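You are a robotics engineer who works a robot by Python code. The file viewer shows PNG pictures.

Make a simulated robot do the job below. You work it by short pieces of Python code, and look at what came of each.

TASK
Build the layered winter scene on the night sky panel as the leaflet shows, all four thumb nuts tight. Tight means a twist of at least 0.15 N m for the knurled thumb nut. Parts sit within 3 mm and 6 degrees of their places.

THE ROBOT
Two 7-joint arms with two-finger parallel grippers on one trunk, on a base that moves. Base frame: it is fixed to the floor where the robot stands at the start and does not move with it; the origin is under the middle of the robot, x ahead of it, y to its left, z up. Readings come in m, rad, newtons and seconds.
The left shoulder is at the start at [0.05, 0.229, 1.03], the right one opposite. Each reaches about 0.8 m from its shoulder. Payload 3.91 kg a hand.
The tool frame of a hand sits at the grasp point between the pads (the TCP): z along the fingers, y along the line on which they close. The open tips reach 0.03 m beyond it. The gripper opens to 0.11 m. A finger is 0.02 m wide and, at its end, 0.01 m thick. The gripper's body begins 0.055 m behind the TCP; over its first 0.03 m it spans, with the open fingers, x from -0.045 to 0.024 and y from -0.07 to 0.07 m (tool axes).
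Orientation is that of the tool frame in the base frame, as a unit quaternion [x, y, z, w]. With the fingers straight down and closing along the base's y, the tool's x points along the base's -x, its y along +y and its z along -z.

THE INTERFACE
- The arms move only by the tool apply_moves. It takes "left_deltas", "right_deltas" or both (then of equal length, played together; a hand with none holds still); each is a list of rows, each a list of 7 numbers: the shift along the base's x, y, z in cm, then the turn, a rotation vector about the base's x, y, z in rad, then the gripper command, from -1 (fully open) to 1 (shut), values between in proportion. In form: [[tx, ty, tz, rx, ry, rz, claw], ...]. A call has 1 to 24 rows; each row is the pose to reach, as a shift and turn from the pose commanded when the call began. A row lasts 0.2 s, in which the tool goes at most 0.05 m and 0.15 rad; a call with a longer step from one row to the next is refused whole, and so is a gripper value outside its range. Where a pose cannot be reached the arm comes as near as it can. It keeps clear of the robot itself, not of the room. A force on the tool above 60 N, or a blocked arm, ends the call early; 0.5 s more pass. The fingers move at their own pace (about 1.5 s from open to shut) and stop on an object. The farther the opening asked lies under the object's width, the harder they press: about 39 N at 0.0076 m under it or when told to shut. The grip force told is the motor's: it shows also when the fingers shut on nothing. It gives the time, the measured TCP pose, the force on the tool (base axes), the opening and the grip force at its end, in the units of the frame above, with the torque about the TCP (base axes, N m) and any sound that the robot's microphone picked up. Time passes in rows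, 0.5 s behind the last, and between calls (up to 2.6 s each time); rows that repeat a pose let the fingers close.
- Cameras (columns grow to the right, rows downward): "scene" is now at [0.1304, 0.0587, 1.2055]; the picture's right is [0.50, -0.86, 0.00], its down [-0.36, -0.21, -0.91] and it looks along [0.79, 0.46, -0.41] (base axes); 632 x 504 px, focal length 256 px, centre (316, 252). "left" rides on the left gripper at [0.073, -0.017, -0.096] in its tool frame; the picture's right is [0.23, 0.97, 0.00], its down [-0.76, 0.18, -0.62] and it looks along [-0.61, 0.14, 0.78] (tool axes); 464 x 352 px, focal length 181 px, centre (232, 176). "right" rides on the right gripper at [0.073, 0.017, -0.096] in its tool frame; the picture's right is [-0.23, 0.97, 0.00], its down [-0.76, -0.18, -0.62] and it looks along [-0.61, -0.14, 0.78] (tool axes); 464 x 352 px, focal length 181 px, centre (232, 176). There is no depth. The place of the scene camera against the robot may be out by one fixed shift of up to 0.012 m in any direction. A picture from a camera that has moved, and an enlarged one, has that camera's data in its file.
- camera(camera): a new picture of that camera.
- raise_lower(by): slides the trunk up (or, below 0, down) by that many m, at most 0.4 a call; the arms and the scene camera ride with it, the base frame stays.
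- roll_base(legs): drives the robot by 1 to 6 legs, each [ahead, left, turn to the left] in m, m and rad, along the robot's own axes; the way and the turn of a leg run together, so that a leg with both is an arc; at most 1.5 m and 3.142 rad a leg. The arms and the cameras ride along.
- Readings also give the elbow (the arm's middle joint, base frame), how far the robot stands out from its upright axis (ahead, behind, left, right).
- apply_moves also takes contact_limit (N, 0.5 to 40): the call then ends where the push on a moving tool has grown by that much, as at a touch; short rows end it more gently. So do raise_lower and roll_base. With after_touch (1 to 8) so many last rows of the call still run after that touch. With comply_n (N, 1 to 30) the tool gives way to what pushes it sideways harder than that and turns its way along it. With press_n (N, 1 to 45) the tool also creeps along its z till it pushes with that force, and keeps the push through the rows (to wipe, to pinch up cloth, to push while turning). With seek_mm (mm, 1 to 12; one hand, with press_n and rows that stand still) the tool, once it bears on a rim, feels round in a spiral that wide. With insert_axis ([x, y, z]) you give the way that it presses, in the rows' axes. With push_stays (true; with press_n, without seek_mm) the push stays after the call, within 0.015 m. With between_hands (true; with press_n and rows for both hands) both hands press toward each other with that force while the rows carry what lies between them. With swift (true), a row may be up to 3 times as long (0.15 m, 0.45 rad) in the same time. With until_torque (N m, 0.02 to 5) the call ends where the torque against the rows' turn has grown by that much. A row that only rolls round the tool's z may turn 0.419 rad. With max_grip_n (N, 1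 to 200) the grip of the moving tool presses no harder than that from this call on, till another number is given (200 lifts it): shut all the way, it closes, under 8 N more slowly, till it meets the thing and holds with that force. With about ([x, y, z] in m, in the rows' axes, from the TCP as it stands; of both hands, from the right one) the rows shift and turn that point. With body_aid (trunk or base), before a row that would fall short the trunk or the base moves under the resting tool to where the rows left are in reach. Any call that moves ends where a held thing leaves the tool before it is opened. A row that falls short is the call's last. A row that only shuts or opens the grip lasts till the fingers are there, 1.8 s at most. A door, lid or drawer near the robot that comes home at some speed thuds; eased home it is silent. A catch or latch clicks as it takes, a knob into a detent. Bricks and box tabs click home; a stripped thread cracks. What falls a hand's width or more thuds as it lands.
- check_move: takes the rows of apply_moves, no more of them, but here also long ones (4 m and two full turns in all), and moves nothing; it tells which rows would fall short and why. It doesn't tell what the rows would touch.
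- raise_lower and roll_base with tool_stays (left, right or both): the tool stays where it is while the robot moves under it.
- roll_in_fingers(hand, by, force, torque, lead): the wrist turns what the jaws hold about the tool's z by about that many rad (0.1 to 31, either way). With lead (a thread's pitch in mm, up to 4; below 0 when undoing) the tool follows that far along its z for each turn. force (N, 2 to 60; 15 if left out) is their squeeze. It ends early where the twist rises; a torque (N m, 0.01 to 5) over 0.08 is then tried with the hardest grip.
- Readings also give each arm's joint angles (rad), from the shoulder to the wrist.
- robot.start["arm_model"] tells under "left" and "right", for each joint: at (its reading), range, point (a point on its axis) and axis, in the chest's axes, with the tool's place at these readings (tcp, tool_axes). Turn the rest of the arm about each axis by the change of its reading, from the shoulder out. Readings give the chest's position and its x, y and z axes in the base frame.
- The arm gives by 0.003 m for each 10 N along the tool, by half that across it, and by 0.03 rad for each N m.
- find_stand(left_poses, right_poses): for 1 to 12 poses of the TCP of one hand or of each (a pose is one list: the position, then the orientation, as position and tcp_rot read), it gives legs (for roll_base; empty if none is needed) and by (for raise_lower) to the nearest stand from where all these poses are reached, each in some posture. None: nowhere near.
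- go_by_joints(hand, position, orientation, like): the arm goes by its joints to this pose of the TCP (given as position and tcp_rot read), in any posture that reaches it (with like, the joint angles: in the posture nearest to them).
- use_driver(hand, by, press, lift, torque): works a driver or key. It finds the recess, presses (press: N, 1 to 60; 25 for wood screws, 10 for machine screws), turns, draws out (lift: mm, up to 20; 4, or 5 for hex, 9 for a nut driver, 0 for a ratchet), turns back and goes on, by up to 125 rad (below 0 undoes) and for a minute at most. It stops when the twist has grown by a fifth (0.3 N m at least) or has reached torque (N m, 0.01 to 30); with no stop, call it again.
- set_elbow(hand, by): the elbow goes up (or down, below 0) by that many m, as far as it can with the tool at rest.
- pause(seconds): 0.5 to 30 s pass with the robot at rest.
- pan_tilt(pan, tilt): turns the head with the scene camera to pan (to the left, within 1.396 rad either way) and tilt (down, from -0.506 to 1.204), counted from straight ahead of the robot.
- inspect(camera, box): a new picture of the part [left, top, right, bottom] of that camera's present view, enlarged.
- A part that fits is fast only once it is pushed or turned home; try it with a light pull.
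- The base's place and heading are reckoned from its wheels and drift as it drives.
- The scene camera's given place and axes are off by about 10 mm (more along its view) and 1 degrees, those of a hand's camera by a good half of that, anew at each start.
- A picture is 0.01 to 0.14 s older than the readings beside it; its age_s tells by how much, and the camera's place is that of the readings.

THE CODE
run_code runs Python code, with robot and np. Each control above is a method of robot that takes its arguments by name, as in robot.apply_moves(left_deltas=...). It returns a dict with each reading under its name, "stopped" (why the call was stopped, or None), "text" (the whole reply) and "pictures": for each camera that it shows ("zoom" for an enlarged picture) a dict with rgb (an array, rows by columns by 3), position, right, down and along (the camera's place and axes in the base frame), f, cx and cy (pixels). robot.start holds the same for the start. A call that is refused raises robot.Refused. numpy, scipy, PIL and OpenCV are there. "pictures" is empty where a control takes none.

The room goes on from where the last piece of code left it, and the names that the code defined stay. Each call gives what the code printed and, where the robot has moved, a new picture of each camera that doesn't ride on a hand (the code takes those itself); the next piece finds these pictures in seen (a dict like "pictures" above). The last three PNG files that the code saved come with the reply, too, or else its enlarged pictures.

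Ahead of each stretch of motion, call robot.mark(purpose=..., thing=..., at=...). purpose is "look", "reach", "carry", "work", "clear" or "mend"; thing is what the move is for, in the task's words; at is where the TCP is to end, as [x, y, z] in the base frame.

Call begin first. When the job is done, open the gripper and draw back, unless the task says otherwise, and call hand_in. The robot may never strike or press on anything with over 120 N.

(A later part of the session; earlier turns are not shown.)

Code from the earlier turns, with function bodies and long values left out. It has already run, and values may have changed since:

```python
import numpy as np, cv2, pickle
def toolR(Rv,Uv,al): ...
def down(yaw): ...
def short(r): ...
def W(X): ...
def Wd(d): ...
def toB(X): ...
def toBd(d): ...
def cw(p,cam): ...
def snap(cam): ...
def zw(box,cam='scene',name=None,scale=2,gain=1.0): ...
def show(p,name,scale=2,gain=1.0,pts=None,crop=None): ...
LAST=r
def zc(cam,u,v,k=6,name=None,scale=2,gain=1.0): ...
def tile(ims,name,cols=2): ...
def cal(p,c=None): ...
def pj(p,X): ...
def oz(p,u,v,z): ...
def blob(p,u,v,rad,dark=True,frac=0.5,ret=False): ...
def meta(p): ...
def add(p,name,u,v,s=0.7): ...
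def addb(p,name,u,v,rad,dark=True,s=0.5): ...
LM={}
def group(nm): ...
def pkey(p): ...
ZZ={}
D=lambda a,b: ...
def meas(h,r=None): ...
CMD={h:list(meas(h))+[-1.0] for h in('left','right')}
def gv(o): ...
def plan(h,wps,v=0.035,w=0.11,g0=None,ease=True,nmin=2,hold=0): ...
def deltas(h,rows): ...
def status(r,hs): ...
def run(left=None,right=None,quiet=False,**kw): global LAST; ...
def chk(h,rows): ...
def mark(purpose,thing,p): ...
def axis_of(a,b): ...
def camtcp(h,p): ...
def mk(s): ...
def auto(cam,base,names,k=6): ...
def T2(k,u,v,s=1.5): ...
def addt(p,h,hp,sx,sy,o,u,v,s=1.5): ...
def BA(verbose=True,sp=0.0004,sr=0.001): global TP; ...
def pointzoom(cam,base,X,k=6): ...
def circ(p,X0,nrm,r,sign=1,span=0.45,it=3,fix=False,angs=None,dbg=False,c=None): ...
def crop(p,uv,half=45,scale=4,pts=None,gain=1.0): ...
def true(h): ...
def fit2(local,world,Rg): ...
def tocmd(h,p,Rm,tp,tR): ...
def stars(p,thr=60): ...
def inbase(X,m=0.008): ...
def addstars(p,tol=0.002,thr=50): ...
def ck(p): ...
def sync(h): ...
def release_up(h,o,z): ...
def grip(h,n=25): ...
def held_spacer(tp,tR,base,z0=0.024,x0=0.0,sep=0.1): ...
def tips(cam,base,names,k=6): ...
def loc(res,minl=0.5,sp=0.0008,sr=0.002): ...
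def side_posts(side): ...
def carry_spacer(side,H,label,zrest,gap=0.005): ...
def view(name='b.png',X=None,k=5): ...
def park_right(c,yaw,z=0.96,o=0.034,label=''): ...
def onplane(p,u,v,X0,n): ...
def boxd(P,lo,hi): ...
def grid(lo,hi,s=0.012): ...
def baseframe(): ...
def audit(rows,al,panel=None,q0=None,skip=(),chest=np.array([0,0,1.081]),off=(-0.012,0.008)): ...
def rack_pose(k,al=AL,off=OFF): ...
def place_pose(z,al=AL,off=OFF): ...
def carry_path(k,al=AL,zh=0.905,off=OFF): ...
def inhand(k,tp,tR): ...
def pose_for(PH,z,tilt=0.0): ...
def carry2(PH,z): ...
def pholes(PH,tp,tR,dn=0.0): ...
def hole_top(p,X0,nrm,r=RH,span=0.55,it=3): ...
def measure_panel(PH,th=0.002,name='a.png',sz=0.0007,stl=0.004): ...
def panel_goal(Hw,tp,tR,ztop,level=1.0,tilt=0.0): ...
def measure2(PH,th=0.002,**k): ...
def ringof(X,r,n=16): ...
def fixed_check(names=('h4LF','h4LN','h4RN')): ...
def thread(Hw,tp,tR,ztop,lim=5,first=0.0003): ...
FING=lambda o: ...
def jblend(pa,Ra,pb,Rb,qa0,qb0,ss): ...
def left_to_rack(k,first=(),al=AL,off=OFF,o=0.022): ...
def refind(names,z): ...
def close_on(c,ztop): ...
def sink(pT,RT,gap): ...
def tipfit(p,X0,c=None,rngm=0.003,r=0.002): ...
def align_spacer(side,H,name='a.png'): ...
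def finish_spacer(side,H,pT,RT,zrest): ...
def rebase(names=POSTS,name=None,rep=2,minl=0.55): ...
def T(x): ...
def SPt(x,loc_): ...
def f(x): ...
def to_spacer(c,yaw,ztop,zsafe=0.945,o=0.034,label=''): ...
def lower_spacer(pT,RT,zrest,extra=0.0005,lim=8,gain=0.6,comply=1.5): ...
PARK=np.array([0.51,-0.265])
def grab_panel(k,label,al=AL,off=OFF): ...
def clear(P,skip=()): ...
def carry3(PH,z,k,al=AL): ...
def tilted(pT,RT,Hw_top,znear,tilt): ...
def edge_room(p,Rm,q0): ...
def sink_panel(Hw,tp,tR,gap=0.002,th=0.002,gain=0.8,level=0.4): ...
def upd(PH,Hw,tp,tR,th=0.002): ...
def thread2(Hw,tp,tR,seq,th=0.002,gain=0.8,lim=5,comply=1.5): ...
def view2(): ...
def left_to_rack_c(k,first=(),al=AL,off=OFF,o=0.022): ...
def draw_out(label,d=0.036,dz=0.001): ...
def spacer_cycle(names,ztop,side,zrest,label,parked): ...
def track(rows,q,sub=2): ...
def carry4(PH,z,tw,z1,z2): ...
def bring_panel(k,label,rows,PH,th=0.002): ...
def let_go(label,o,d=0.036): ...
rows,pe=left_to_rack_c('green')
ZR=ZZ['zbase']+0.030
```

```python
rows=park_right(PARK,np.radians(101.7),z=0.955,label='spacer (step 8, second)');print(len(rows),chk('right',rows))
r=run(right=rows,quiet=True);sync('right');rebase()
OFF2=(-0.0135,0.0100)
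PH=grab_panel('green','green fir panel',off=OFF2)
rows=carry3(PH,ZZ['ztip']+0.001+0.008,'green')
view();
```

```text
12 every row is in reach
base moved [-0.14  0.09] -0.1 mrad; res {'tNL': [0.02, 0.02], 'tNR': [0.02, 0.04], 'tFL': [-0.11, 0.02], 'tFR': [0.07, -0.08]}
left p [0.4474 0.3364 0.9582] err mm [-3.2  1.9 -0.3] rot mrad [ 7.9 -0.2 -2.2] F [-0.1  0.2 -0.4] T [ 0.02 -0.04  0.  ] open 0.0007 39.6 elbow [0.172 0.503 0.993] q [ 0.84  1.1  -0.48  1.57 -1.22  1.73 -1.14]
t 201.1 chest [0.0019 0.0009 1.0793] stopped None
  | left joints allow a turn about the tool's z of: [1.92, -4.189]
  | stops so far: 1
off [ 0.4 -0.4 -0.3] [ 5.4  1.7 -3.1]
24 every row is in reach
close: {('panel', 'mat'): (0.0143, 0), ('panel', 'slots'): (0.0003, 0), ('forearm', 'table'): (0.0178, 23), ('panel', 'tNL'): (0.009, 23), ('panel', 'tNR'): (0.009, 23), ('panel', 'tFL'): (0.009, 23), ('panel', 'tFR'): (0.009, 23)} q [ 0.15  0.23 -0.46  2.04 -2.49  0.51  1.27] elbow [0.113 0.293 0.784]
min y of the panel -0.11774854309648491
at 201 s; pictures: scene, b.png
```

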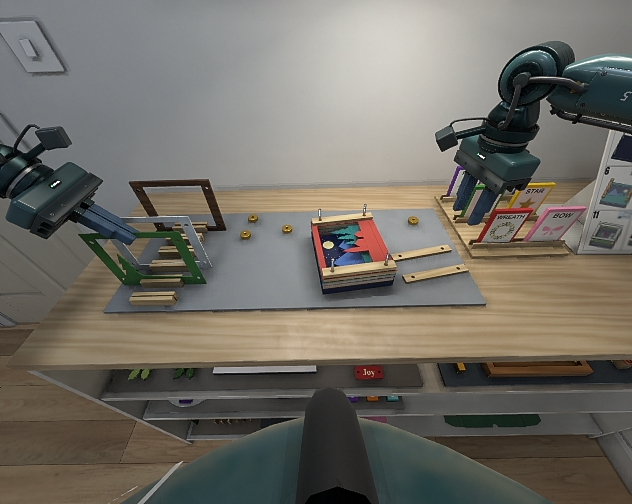

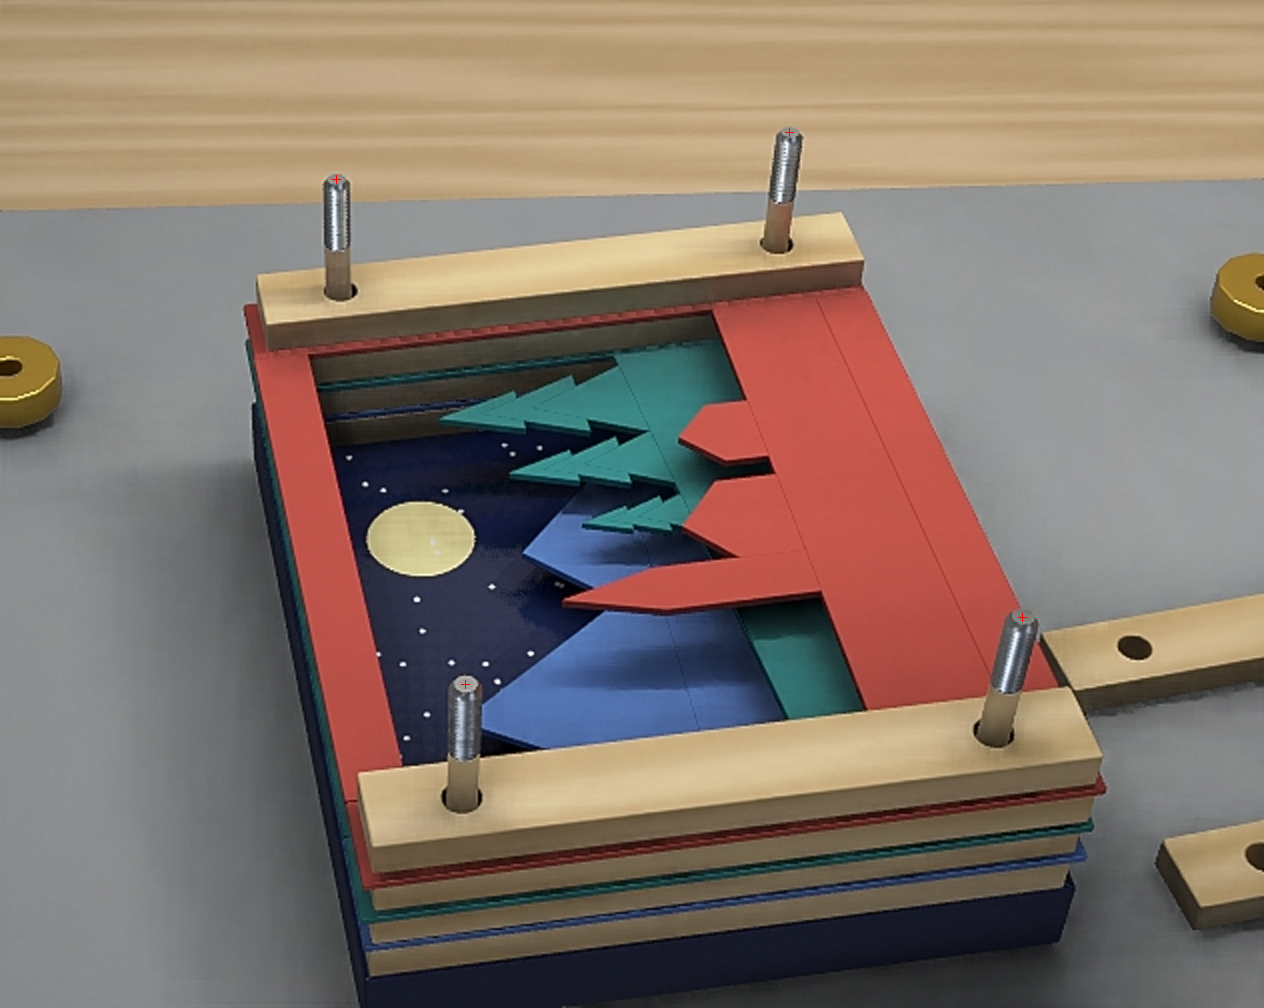

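```python
PH,Hw,tp,tR=bring_panel('green','green fir panel',rows,PH)
pT,RT=panel_goal(Hw,tp,tR,ZZ['ztip'],level=0.0);q=np.array(LAST['left_joint angles'])
for zn,tl in [(0.889,0),(0.883,0.025),(0.877,0.05)]:
    q,a,b,el=edge_room(*tilted(pT,RT,ZZ['ztip'],zn,tl),q);print(zn,tl,'forearm axis to bench',a,'body to mat',b+0.014,el)
L4=snap('left');p=pointzoom('left',L4,LM['tFL']-[0,0,0.035],3);show(p,'b.png',2.5,1.3);
```

```text
left p [0.4858 0.0204 0.9071] err mm [-0.6  1.9  1.3] rot mrad [-3.4  2.2 -1.5] F [ 0.4  0.5 -0.4] T [ 0.03 -0.    0.02] open 0.0007 38.7 elbow [0.12  0.309 0.791] q [ 0.18  0.3  -0.5   2.05 -2.55  0.47  1.39]
t 206.4 chest [0.0015 0.0005 1.0804] stopped None
  | left joints allow a turn about the tool's z of: [4.887, -1.047]
  | stops so far: 1
inl [1.0, 1.0, 0.97, 1.0] r [3.68, 3.7, 3.71, 3.69]
free [ 2.41 -0.04 -0.7   2.66 -0.27 -0.69] res 0.02 | prior [ 2.41 -0.04 -0.69  2.65 -0.25 -0.69] res 0.02
  tNL [ 1.32  2.83 10.06]  free [ 1.33  2.82 10.06]
  tNR [ 1.08  2.79 10.21]  free [ 1.09  2.79 10.2 ]
  tFL [1.37 2.47 9.42]  free [1.37 2.47 9.41]
  tFR [1.13 2.44 9.56]  free [1.13 2.43 9.56]
inl [1.0, 1.0, 0.99, 0.99] r [3.72, 3.72, 3.71, 3.68]
free [-1.35  0.49 -0.7   1.56  0.1   0.08] res 0.03 | prior [-1.36  0.49 -0.69  1.55  0.11  0.08] res 0.03
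  tNL [0.52 0.2  3.17]  free [0.53 0.2  3.16]
  tNR [0.83 0.25 3.15]  free [0.84 0.25 3.14]
  tFL [0.45 0.68 3.75]  free [0.46 0.68 3.74]
  tFR [0.77 0.72 3.72]  free [0.77 0.72 3.72]
0.889 0 forearm axis to bench 0.0586 body to mat 0.0224 [0.116 0.313 0.789]
0.883 0.025 forearm axis to bench 0.0576 body to mat 0.018000000000000002 [0.115 0.314 0.79 ]
0.877 0.05 forearm axis to bench 0.0566 body to mat 0.0135 [0.115 0.315 0.79 ]
at 207 s; pictures: scene, a.png, b.png
```

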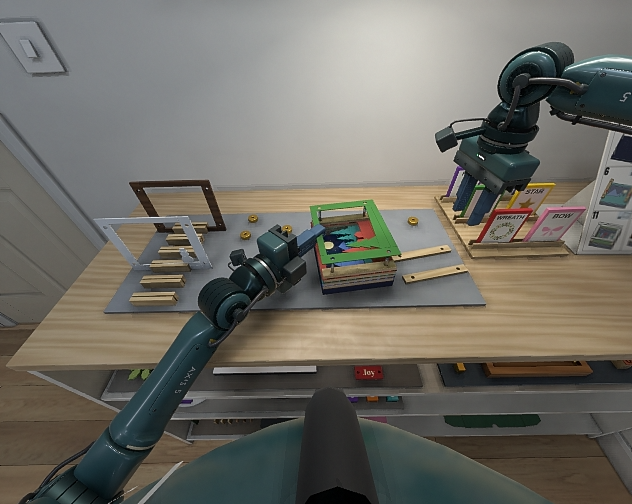

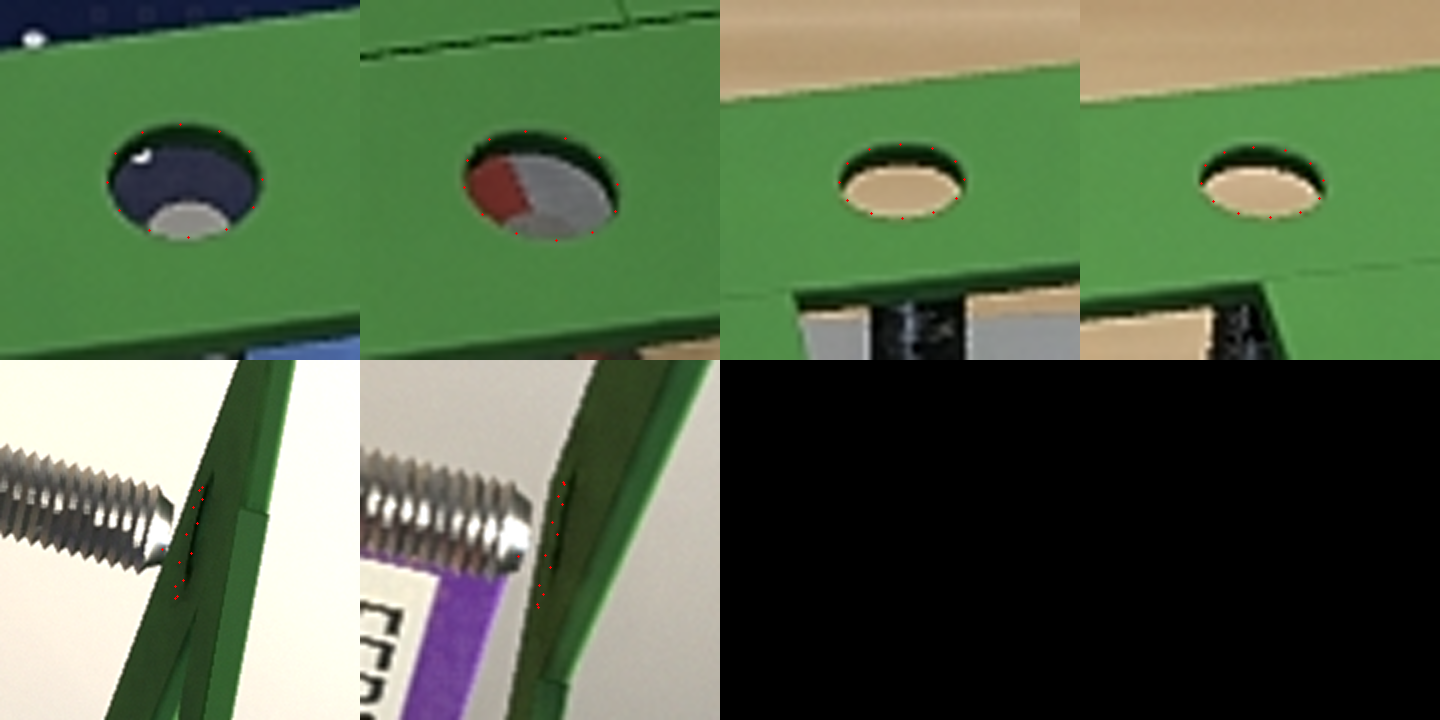

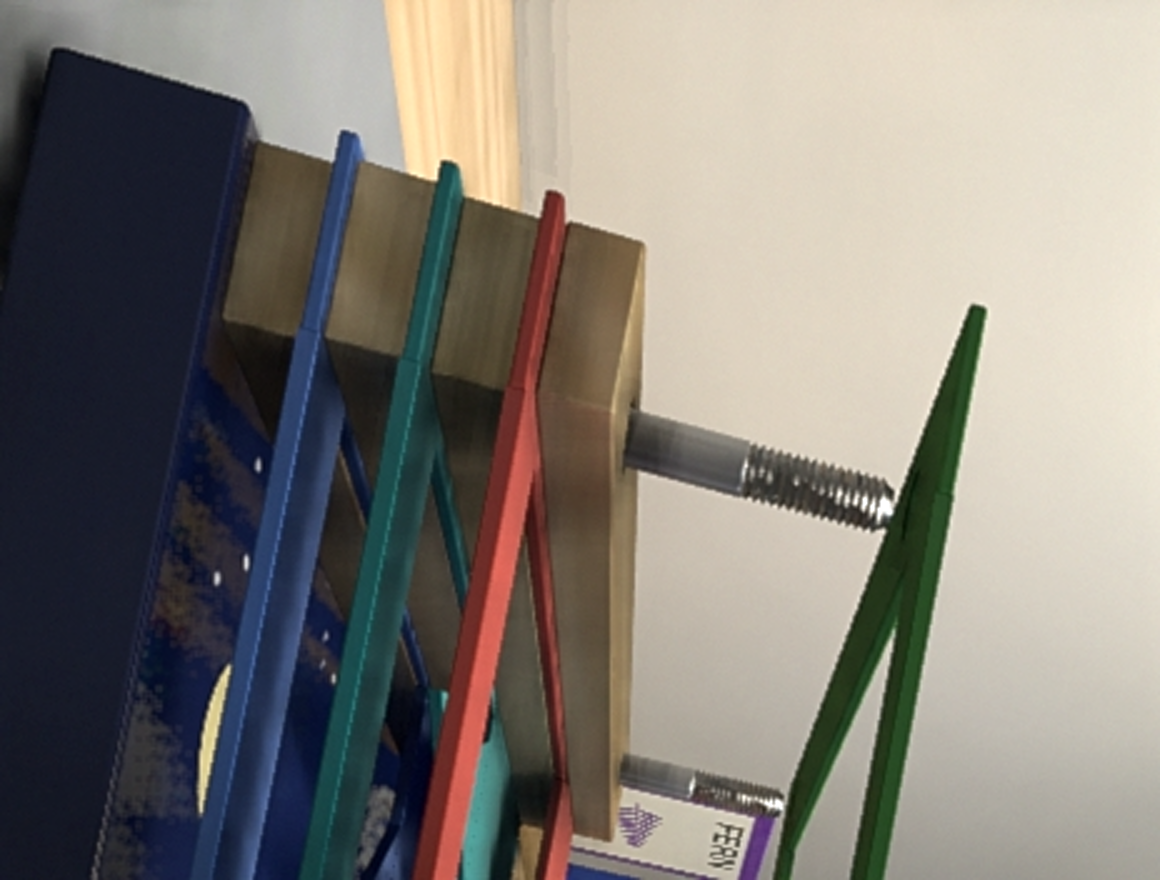

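```python
r=thread2(Hw,tp,tR,[(0.891,0),(0.8875,0.01),(0.884,0.025),(0.8805,0.04),(0.877,0.05)])
view2()
```

```text
left p [0.4846 0.018  0.8781] err mm [-0.8 -0.   0.1] rot mrad [-0.8  3.1  0.9] F [-0.2  0.5 -0.1] T [ 0.04  0.01 -0.01] open 0.0007 39.3 elbow [0.112 0.31  0.787] q [ 0.15  0.3  -0.52  2.   -2.56  0.44  1.34]
t 209.5 chest [0.0015 0.0005 1.0805] stopped None
  | left joints allow a turn about the tool's z of: [4.712, -1.047]
  | stops so far: 1
left to go [0.9 0.6 0.1] rot [-2.1  5.2  3.1]
at 210 s; pictures: scene, b.png, a.png
```

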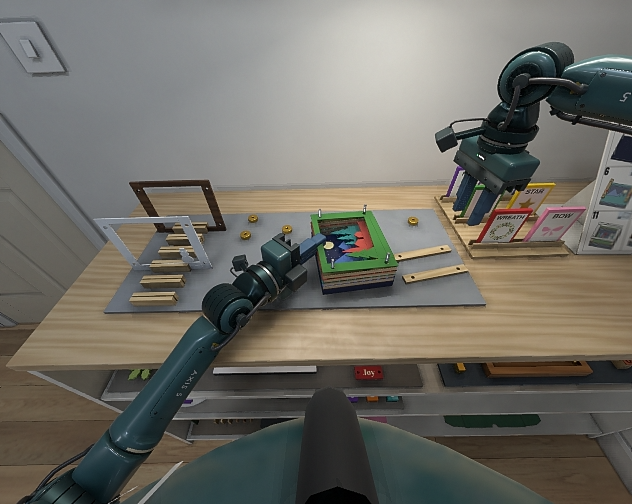

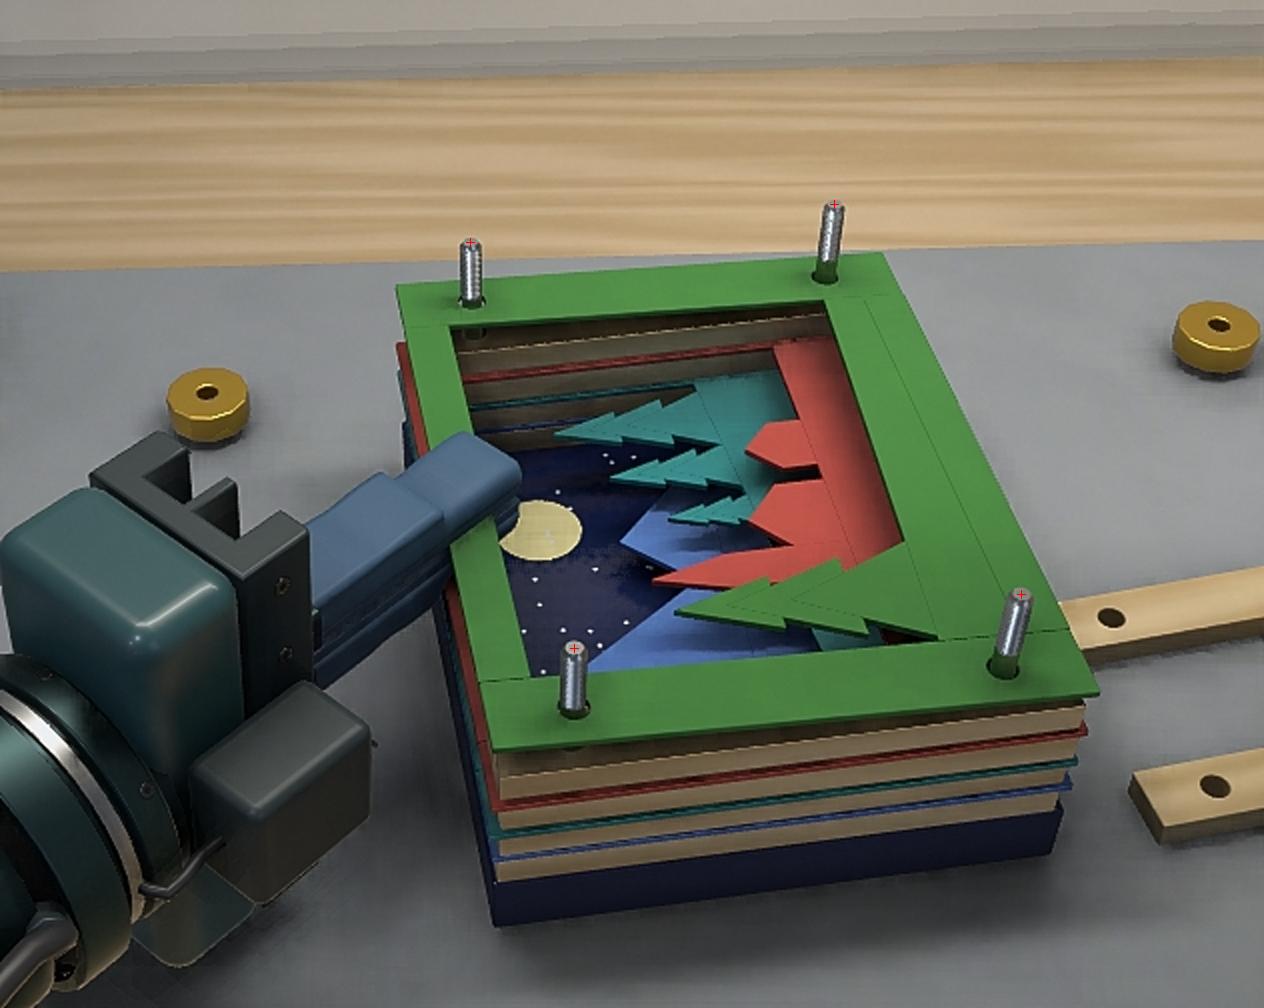

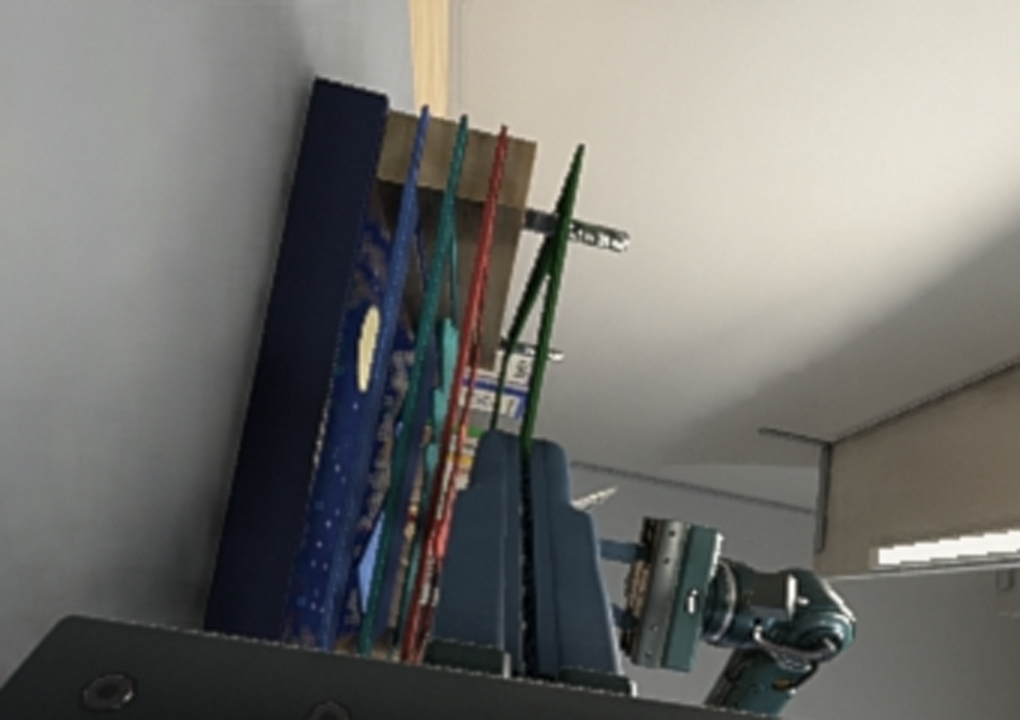

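```python
r=let_go('green fir panel',0.010);sync('left');view2()
rows,pe=left_to_rack_c('white',off=OFF2)
```

```text
close: {} q [ 1.05  0.92 -0.46  1.33 -1.36  1.92 -1.14] elbow [0.229 0.47  1.   ]
rows 23 finger clearance 0.0235 every row is in reach
at 211 s; pictures: scene, b.png, a.png
```

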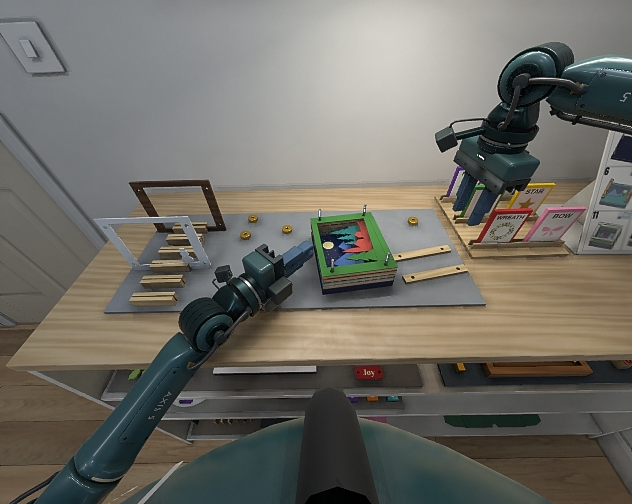

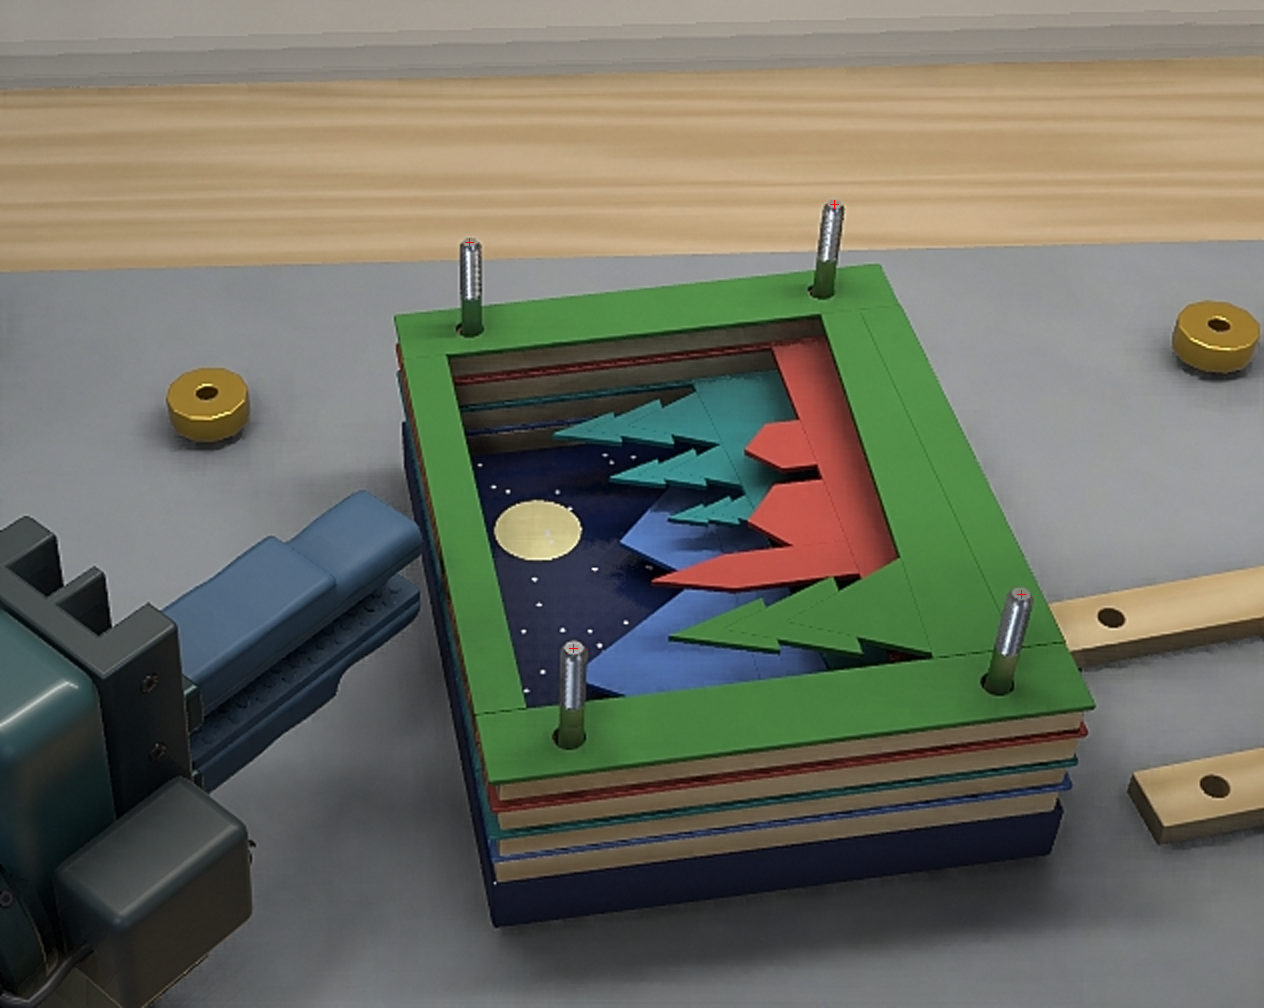

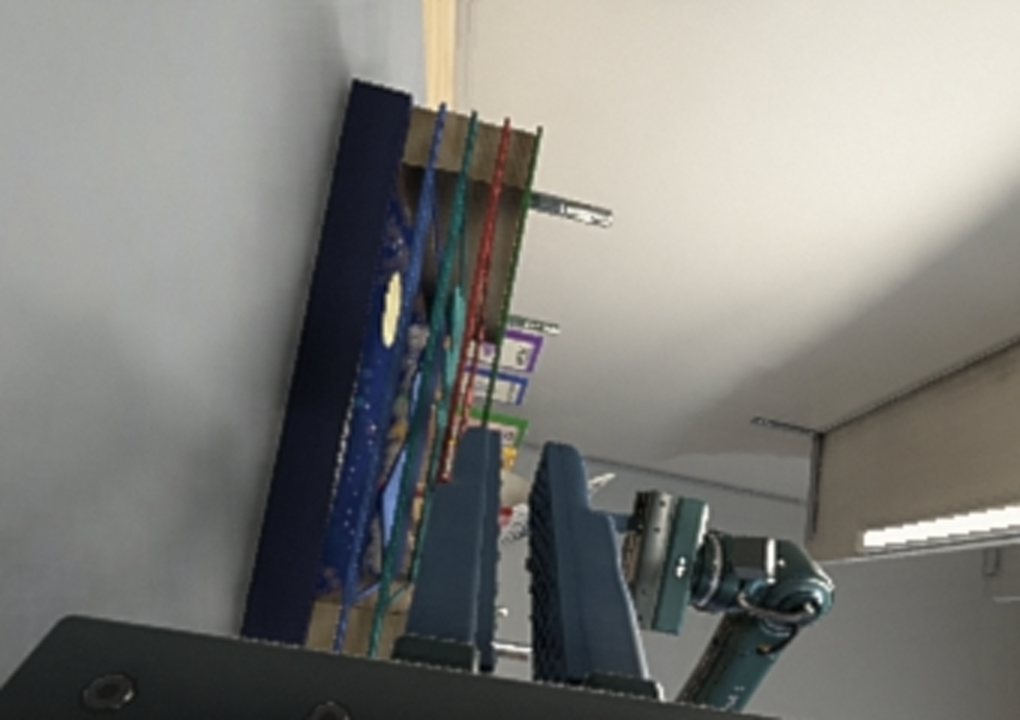

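```python
mark('reach','white snowman panel',pe)
r=run(left=rows)
print(r['stopped'])
tp,tR,pic=sync('left')
print(tp, tR)
import inspect as _i
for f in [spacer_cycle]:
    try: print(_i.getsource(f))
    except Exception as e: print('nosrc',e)
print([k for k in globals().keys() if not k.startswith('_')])
```

```text
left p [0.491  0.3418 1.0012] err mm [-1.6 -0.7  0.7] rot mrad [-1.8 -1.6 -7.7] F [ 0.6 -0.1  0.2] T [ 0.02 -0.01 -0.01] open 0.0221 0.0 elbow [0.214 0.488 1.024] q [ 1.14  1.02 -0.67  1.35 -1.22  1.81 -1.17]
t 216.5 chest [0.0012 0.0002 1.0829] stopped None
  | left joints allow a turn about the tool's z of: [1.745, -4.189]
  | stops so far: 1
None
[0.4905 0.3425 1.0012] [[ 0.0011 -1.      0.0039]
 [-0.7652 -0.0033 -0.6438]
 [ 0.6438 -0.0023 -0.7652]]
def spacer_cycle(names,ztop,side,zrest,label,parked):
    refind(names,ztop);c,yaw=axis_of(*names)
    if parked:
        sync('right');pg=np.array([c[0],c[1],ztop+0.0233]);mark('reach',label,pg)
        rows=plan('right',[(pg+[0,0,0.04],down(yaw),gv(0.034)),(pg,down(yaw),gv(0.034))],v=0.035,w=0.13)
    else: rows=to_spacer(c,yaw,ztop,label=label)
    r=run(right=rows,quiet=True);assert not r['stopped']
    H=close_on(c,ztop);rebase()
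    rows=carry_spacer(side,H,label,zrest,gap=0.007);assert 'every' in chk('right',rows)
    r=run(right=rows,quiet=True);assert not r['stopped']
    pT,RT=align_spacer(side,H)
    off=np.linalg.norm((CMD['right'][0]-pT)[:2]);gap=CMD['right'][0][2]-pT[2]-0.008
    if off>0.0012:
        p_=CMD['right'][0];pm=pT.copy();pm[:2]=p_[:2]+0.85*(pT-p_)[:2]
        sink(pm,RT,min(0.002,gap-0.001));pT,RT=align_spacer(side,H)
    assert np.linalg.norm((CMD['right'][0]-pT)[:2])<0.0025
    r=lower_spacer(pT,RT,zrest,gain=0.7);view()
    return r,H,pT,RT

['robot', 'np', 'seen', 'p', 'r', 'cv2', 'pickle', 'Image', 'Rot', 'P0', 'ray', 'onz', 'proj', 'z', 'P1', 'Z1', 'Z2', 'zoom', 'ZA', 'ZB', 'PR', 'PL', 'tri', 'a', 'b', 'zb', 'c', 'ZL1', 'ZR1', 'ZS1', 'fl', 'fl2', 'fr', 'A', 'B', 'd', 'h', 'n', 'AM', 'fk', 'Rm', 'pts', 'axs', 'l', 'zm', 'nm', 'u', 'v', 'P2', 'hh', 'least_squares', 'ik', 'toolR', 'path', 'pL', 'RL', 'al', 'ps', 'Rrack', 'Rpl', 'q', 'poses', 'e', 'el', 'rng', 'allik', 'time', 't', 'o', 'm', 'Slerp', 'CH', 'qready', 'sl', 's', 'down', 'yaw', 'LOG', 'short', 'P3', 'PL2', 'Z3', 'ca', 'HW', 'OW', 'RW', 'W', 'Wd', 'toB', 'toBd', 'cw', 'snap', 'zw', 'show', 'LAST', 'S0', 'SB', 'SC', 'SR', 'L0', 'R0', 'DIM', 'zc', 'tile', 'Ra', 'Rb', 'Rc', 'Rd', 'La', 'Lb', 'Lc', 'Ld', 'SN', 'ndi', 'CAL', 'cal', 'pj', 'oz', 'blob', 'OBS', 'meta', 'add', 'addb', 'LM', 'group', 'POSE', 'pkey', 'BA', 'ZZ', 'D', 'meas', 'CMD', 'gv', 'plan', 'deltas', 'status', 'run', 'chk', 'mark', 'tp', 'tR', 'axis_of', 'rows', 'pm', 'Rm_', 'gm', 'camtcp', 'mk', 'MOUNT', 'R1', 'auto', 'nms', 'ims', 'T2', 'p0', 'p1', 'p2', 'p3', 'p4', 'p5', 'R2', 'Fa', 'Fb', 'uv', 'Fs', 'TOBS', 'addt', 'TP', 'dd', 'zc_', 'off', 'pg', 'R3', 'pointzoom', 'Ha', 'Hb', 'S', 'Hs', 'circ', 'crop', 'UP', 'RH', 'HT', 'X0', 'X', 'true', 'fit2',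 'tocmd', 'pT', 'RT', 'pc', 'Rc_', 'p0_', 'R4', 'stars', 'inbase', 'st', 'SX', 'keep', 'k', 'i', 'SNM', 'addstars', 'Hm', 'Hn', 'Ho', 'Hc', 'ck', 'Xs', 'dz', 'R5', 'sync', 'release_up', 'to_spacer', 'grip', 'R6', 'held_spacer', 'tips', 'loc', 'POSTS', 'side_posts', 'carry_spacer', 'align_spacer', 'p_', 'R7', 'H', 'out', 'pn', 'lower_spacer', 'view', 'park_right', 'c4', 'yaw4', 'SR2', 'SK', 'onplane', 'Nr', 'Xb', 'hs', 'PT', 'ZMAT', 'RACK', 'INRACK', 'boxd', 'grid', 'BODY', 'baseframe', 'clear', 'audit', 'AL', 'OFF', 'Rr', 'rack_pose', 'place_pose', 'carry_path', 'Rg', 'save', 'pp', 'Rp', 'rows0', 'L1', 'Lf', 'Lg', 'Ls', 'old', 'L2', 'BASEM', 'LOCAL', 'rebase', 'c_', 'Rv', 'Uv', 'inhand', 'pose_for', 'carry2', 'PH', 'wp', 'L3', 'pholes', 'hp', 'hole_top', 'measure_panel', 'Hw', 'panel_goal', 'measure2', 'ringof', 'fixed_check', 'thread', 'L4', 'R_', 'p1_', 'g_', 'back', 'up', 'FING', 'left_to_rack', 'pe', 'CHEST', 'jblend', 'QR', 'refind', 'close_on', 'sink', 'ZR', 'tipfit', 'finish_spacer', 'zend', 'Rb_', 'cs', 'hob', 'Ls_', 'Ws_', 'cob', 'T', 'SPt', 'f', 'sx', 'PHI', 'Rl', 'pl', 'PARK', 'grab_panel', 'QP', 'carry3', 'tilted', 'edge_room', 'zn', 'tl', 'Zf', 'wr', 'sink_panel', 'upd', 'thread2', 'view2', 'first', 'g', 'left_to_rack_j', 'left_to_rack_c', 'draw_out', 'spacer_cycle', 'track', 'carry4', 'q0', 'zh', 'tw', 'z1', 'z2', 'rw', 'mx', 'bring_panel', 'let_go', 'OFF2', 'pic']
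at 216 s; pictures: scene
```

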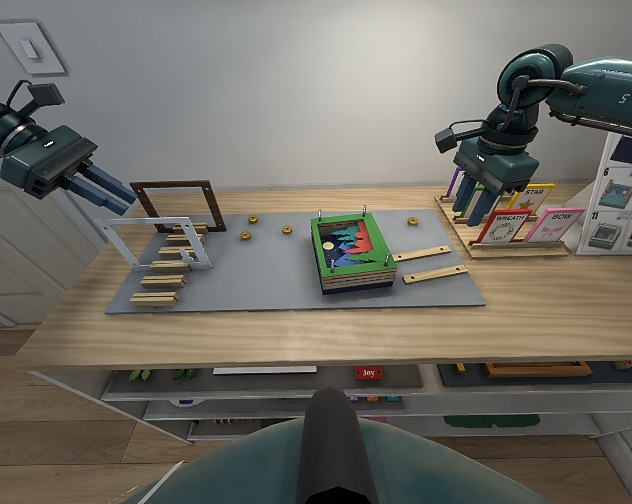

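```python
def spacer_cycle2(names,ztop,side,zrest,label,parked,dz=0.002):
    refind(names,ztop);c,yaw=axis_of(*names)
    if parked:
        sync('right');pg=np.array([c[0],c[1],ztop+0.0233+dz]);mark('reach',label,pg)
        rows=plan('right',[(pg+[0,0,0.04],down(yaw),gv(0.034)),(pg,down(yaw),gv(0.034))],v=0.035,w=0.13)
    else: rows=to_spacer(c,yaw,ztop+dz,label=label)
    r=run(right=rows,quiet=True);assert not r['stopped']
    H=close_on2(c,ztop);rebase()
    rows=carry_spacer(side,H,label,zrest,gap=0.007);assert 'every' in chk('right',rows)
    r=run(right=rows,quiet=True);assert not r['stopped']
    pT,RT=align_spacer(side,H)
    off=np.linalg.norm((CMD['right'][0]-pT)[:2]);gap=CMD['right'][0][2]-pT[2]-0.008
    if off>0.0012:
        p_=CMD['right'][0];pm=pT.copy();pm[:2]=p_[:2]+0.85*(pT-p_)[:2]
        sink(pm,RT,min(0.002,gap-0.001));pT,RT=align_spacer(side,H)
    assert np.linalg.norm((CMD['right'][0]-pT)[:2])<0.0025
    r=lower_spacer(pT,RT,zrest,gain=0.7);view()
    return r,H,pT,RT
def close_on2(c,ztop):
    tp,tR,_=sync('right');e=tR.T@(np.array([c[0],c[1],ztop])-tp);print('spacer in tool',(e*1000).round(1))
    assert abs(e[0])<0.005 and abs(e[1])<0.005 and abs(e[2]-0.0245)<0.005
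    pg=tp+tR@[0,e[1]*0.7,(e[2]-0.0243)*0.7]
    r=run(right=[(pg,tR,gv(0.028))]+[(pg,tR,1.0)]*3,max_grip_n=25,quiet=True);print('opening',r['right_opening'],r['right_finger_force'],Wd(r['right_contact_force']).round(1))
    tp,tR,b=sync('right');H,ps,out=held_spacer(tp,tR,b)
    assert abs(H[:,2].mean()-0.0243)<0.0028 and abs(H[:,1]).max()<0.001 and min(a['inl'] for a in out)>0.8
    return H
ZR=ZZ['zbase']+0.040
r,H,pT,RT=spacer_cycle2(['h1FL','h1FR'],ZZ['zh1'],'far',ZR,'spacer for the far posts',True)
```

```text
h1FL [-0.1 -0.2  0. ] 0.97 3.66
h1FR [-0.1 -0.1  0. ] 0.97 3.67
spacer in tool [-1.  -1.4 24.2]
opening 0.0171 22.5 [ 0.   0.5 -0.4]
holes in tool [[49.3, 0.1, 25.5], [-50.7, -0.2, 25.5]] [1.0, 1.0] [np.float64(3.66), np.float64(3.61)]
base moved [ 0.09 -0.09] 0.1 mrad; res {'tNL': [-0.01, 0.06], 'tNR': [0.03, -0.01], 'tFL': [-0.06, 0.0], 'tFR': [0.04, -0.05]}
tFL read [-1.3  4.4 14.6] scene [ 0.   4.4 15.6] both [-0.1  4.4 15.6] 0.88
tFR read [-0.7  4.5 14.6] scene [ 0.3  4.5 15. ] both [ 0.5  4.4 14.9] 0.88
hand tips ['tNL', 'tNR'] res [ 0.9  0.7 -0.5 -0.8  1.   0.9 -0.4  0.8]
correction mm [ -0.3  -4.2 -15.3] mrad [-6.9 -2.1 -5.9]
tFL read [0.3 0.2 9.8] scene [ 0.8  0.3 10.6] both [ 0.6  0.2 10.6] 0.86
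tFR read [-0.1  0.1  9.5] scene [0.1 0.2 9.8] both [0.3 0.2 9.7] 0.86
hand tips ['tNL', 'tNR'] res [ 1.   0.6 -0.5 -0.8  1.1  0.7 -0.6  1.2]
correction mm [ -0.5   0.  -10.2] mrad [-9.2  0.3  3.8]
right p [ 0.5834 -0.0472  0.9015] err mm [-1.1  0.  -0.2] rot mrad [-6.4 -0.1  0.2] F [-0.4 -0.4  0.3] T [ 0.02 -0.03  0.03] open 0.0171 22.7 elbow [ 0.36  -0.246  1.109] q [ 1.66  0.13 -1.72  0.93 -1.42  1.52 -0.91]
t 225.6 chest [ 0.0006 -0.0008  1.0804] stopped None
  | right joints allow a turn about the tool's z of: [4.014, -2.094]
  | stops so far: 1
left to go mm 0.1 xy drift [-0.3 -1. ] rot [-6.8  0.5 -4.2]
at 226 s; pictures: scene, a.png, b.png
```

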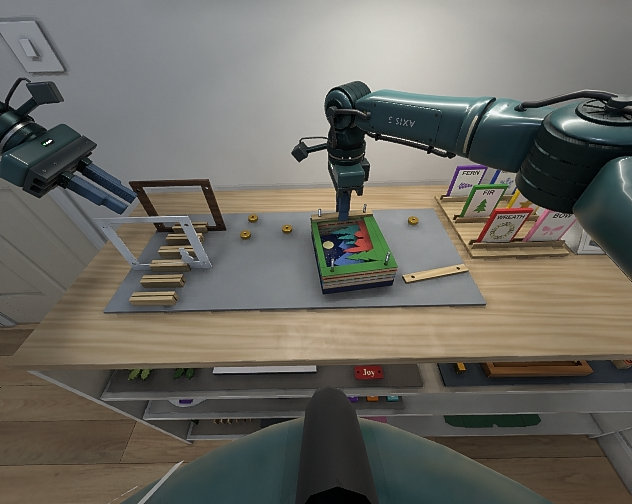

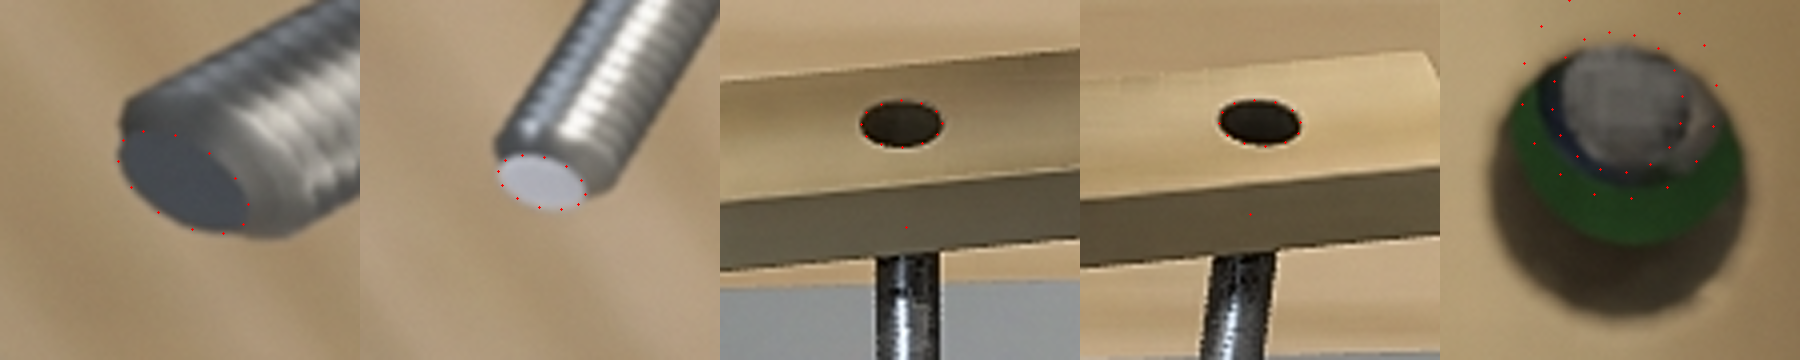

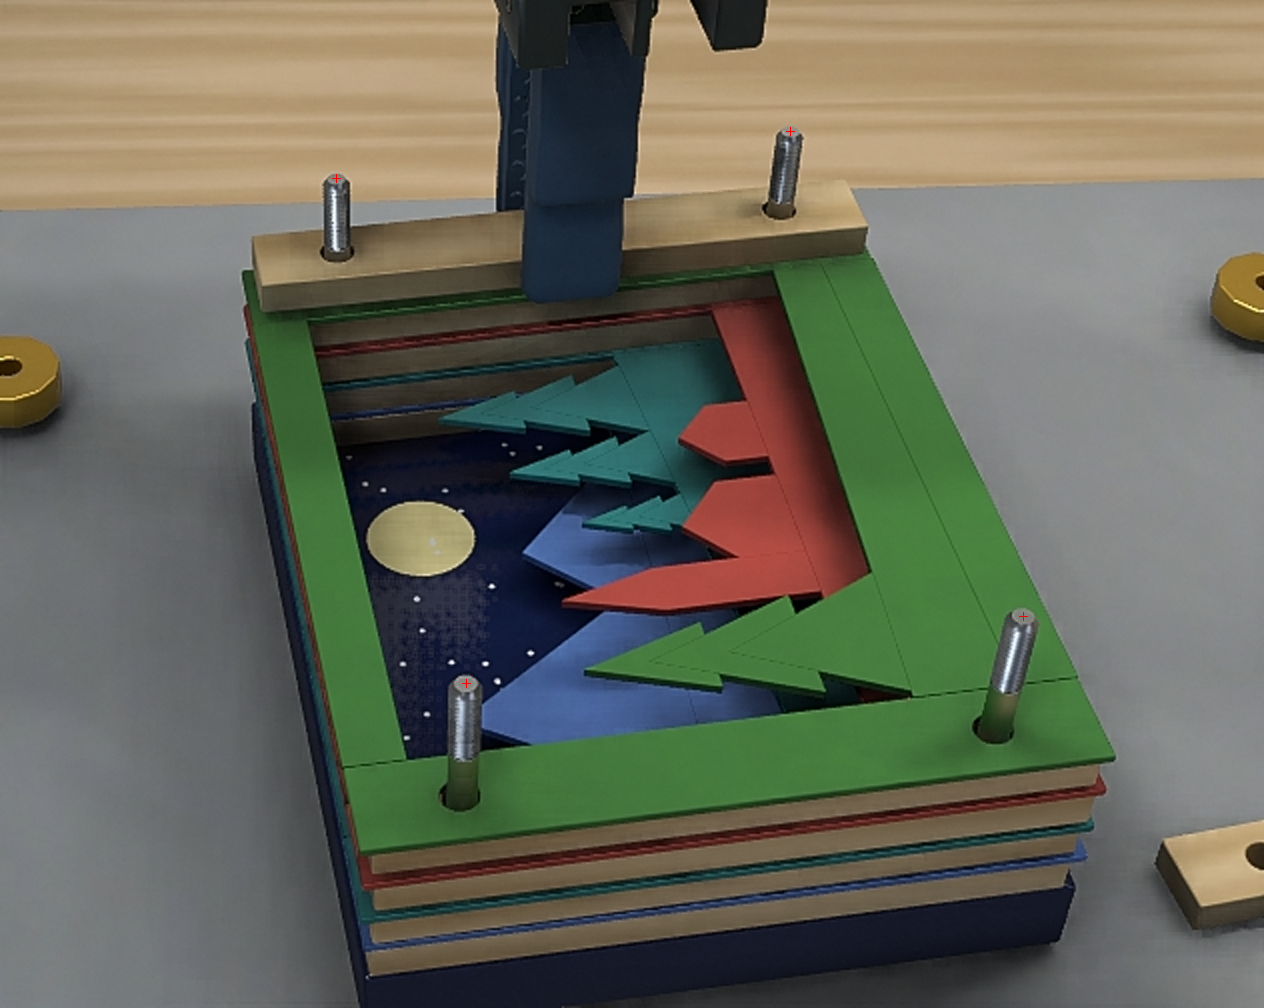

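```python
r,H,pT,RT=spacer_cycle2(['h1NL','h1NR'],ZZ['zh1'],'near',ZR,'spacer for the near posts',False)
```

```text
h1NL [-0.1 -0.1  0. ] 0.97 3.69
h1NR [-0.  -0.2  0. ] 0.99 3.69
13 every row is in reach
spacer in tool [-0.7 -0.7 23.6]
opening 0.0171 22.7 [-0.5  1.4 -0.1]
holes in tool [[50.0, 0.2, 26.0], [-50.0, -0.2, 26.0]] [1.0, 0.99] [np.float64(3.65), np.float64(3.61)]
base moved [-0.03  0.01] -0.3 mrad; res {'tNL': [0.01, 0.04], 'tNR': [0.02, 0.02], 'tFL': [-0.09, -0.03], 'tFR': [0.07, -0.03]}
tNL read [-1.4  1.5 12.5] scene [-2.3  1.1 12.7] both [-2.3  1.1 12.7] 1.0
tNR read [-0.8  1.6 12.5] scene [-1.8  1.2 12.8] both [-1.8  1.2 12.8] 1.0
hand tips [] res [ 0.1 -0.1 -0.1  0. ]
correction mm [  2.1  -1.2 -12.7] mrad [ 1.2  3.9 -6. ]
tNL read [-0.6  1.4 11.3] scene [ 0.3  1.  10.6] both [ 0.3  1.  10.5] 1.0
tNR read [-0.9  1.4 11.3] scene [ 0.1  1.  10.7] both [ 0.1  1.  10.6] 1.0
hand tips ['tFR'] res [-0.2 -0.1  0.2  0.1 -0.1  0.2]
correction mm [ -0.2  -1.  -10.6] mrad [0.9 1.6 2.3]
right p [ 0.4357 -0.0684  0.902 ] err mm [-0.2 -0.5 -0.1] rot mrad [ 0.5 -1.2  2.3] F [ 0.1 -0.2 -0.4] T [ 0.02 -0.01  0.  ] open 0.0171 22.7 elbow [ 0.336 -0.351  1.119] q [ 1.72  0.46 -1.71  1.77 -1.46  1.47 -0.41]
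t 236.2 chest [ 0.0006 -0.0008  1.0805] stopped None
  | right joints allow a turn about the tool's z of: [3.491, -2.443]
  | stops so far: 1
left to go mm -1.1 xy drift [0.2 0.1] rot [ 1.4 -1.2 -2.9]
at 236 s; pictures: scene, a.png, b.png
```

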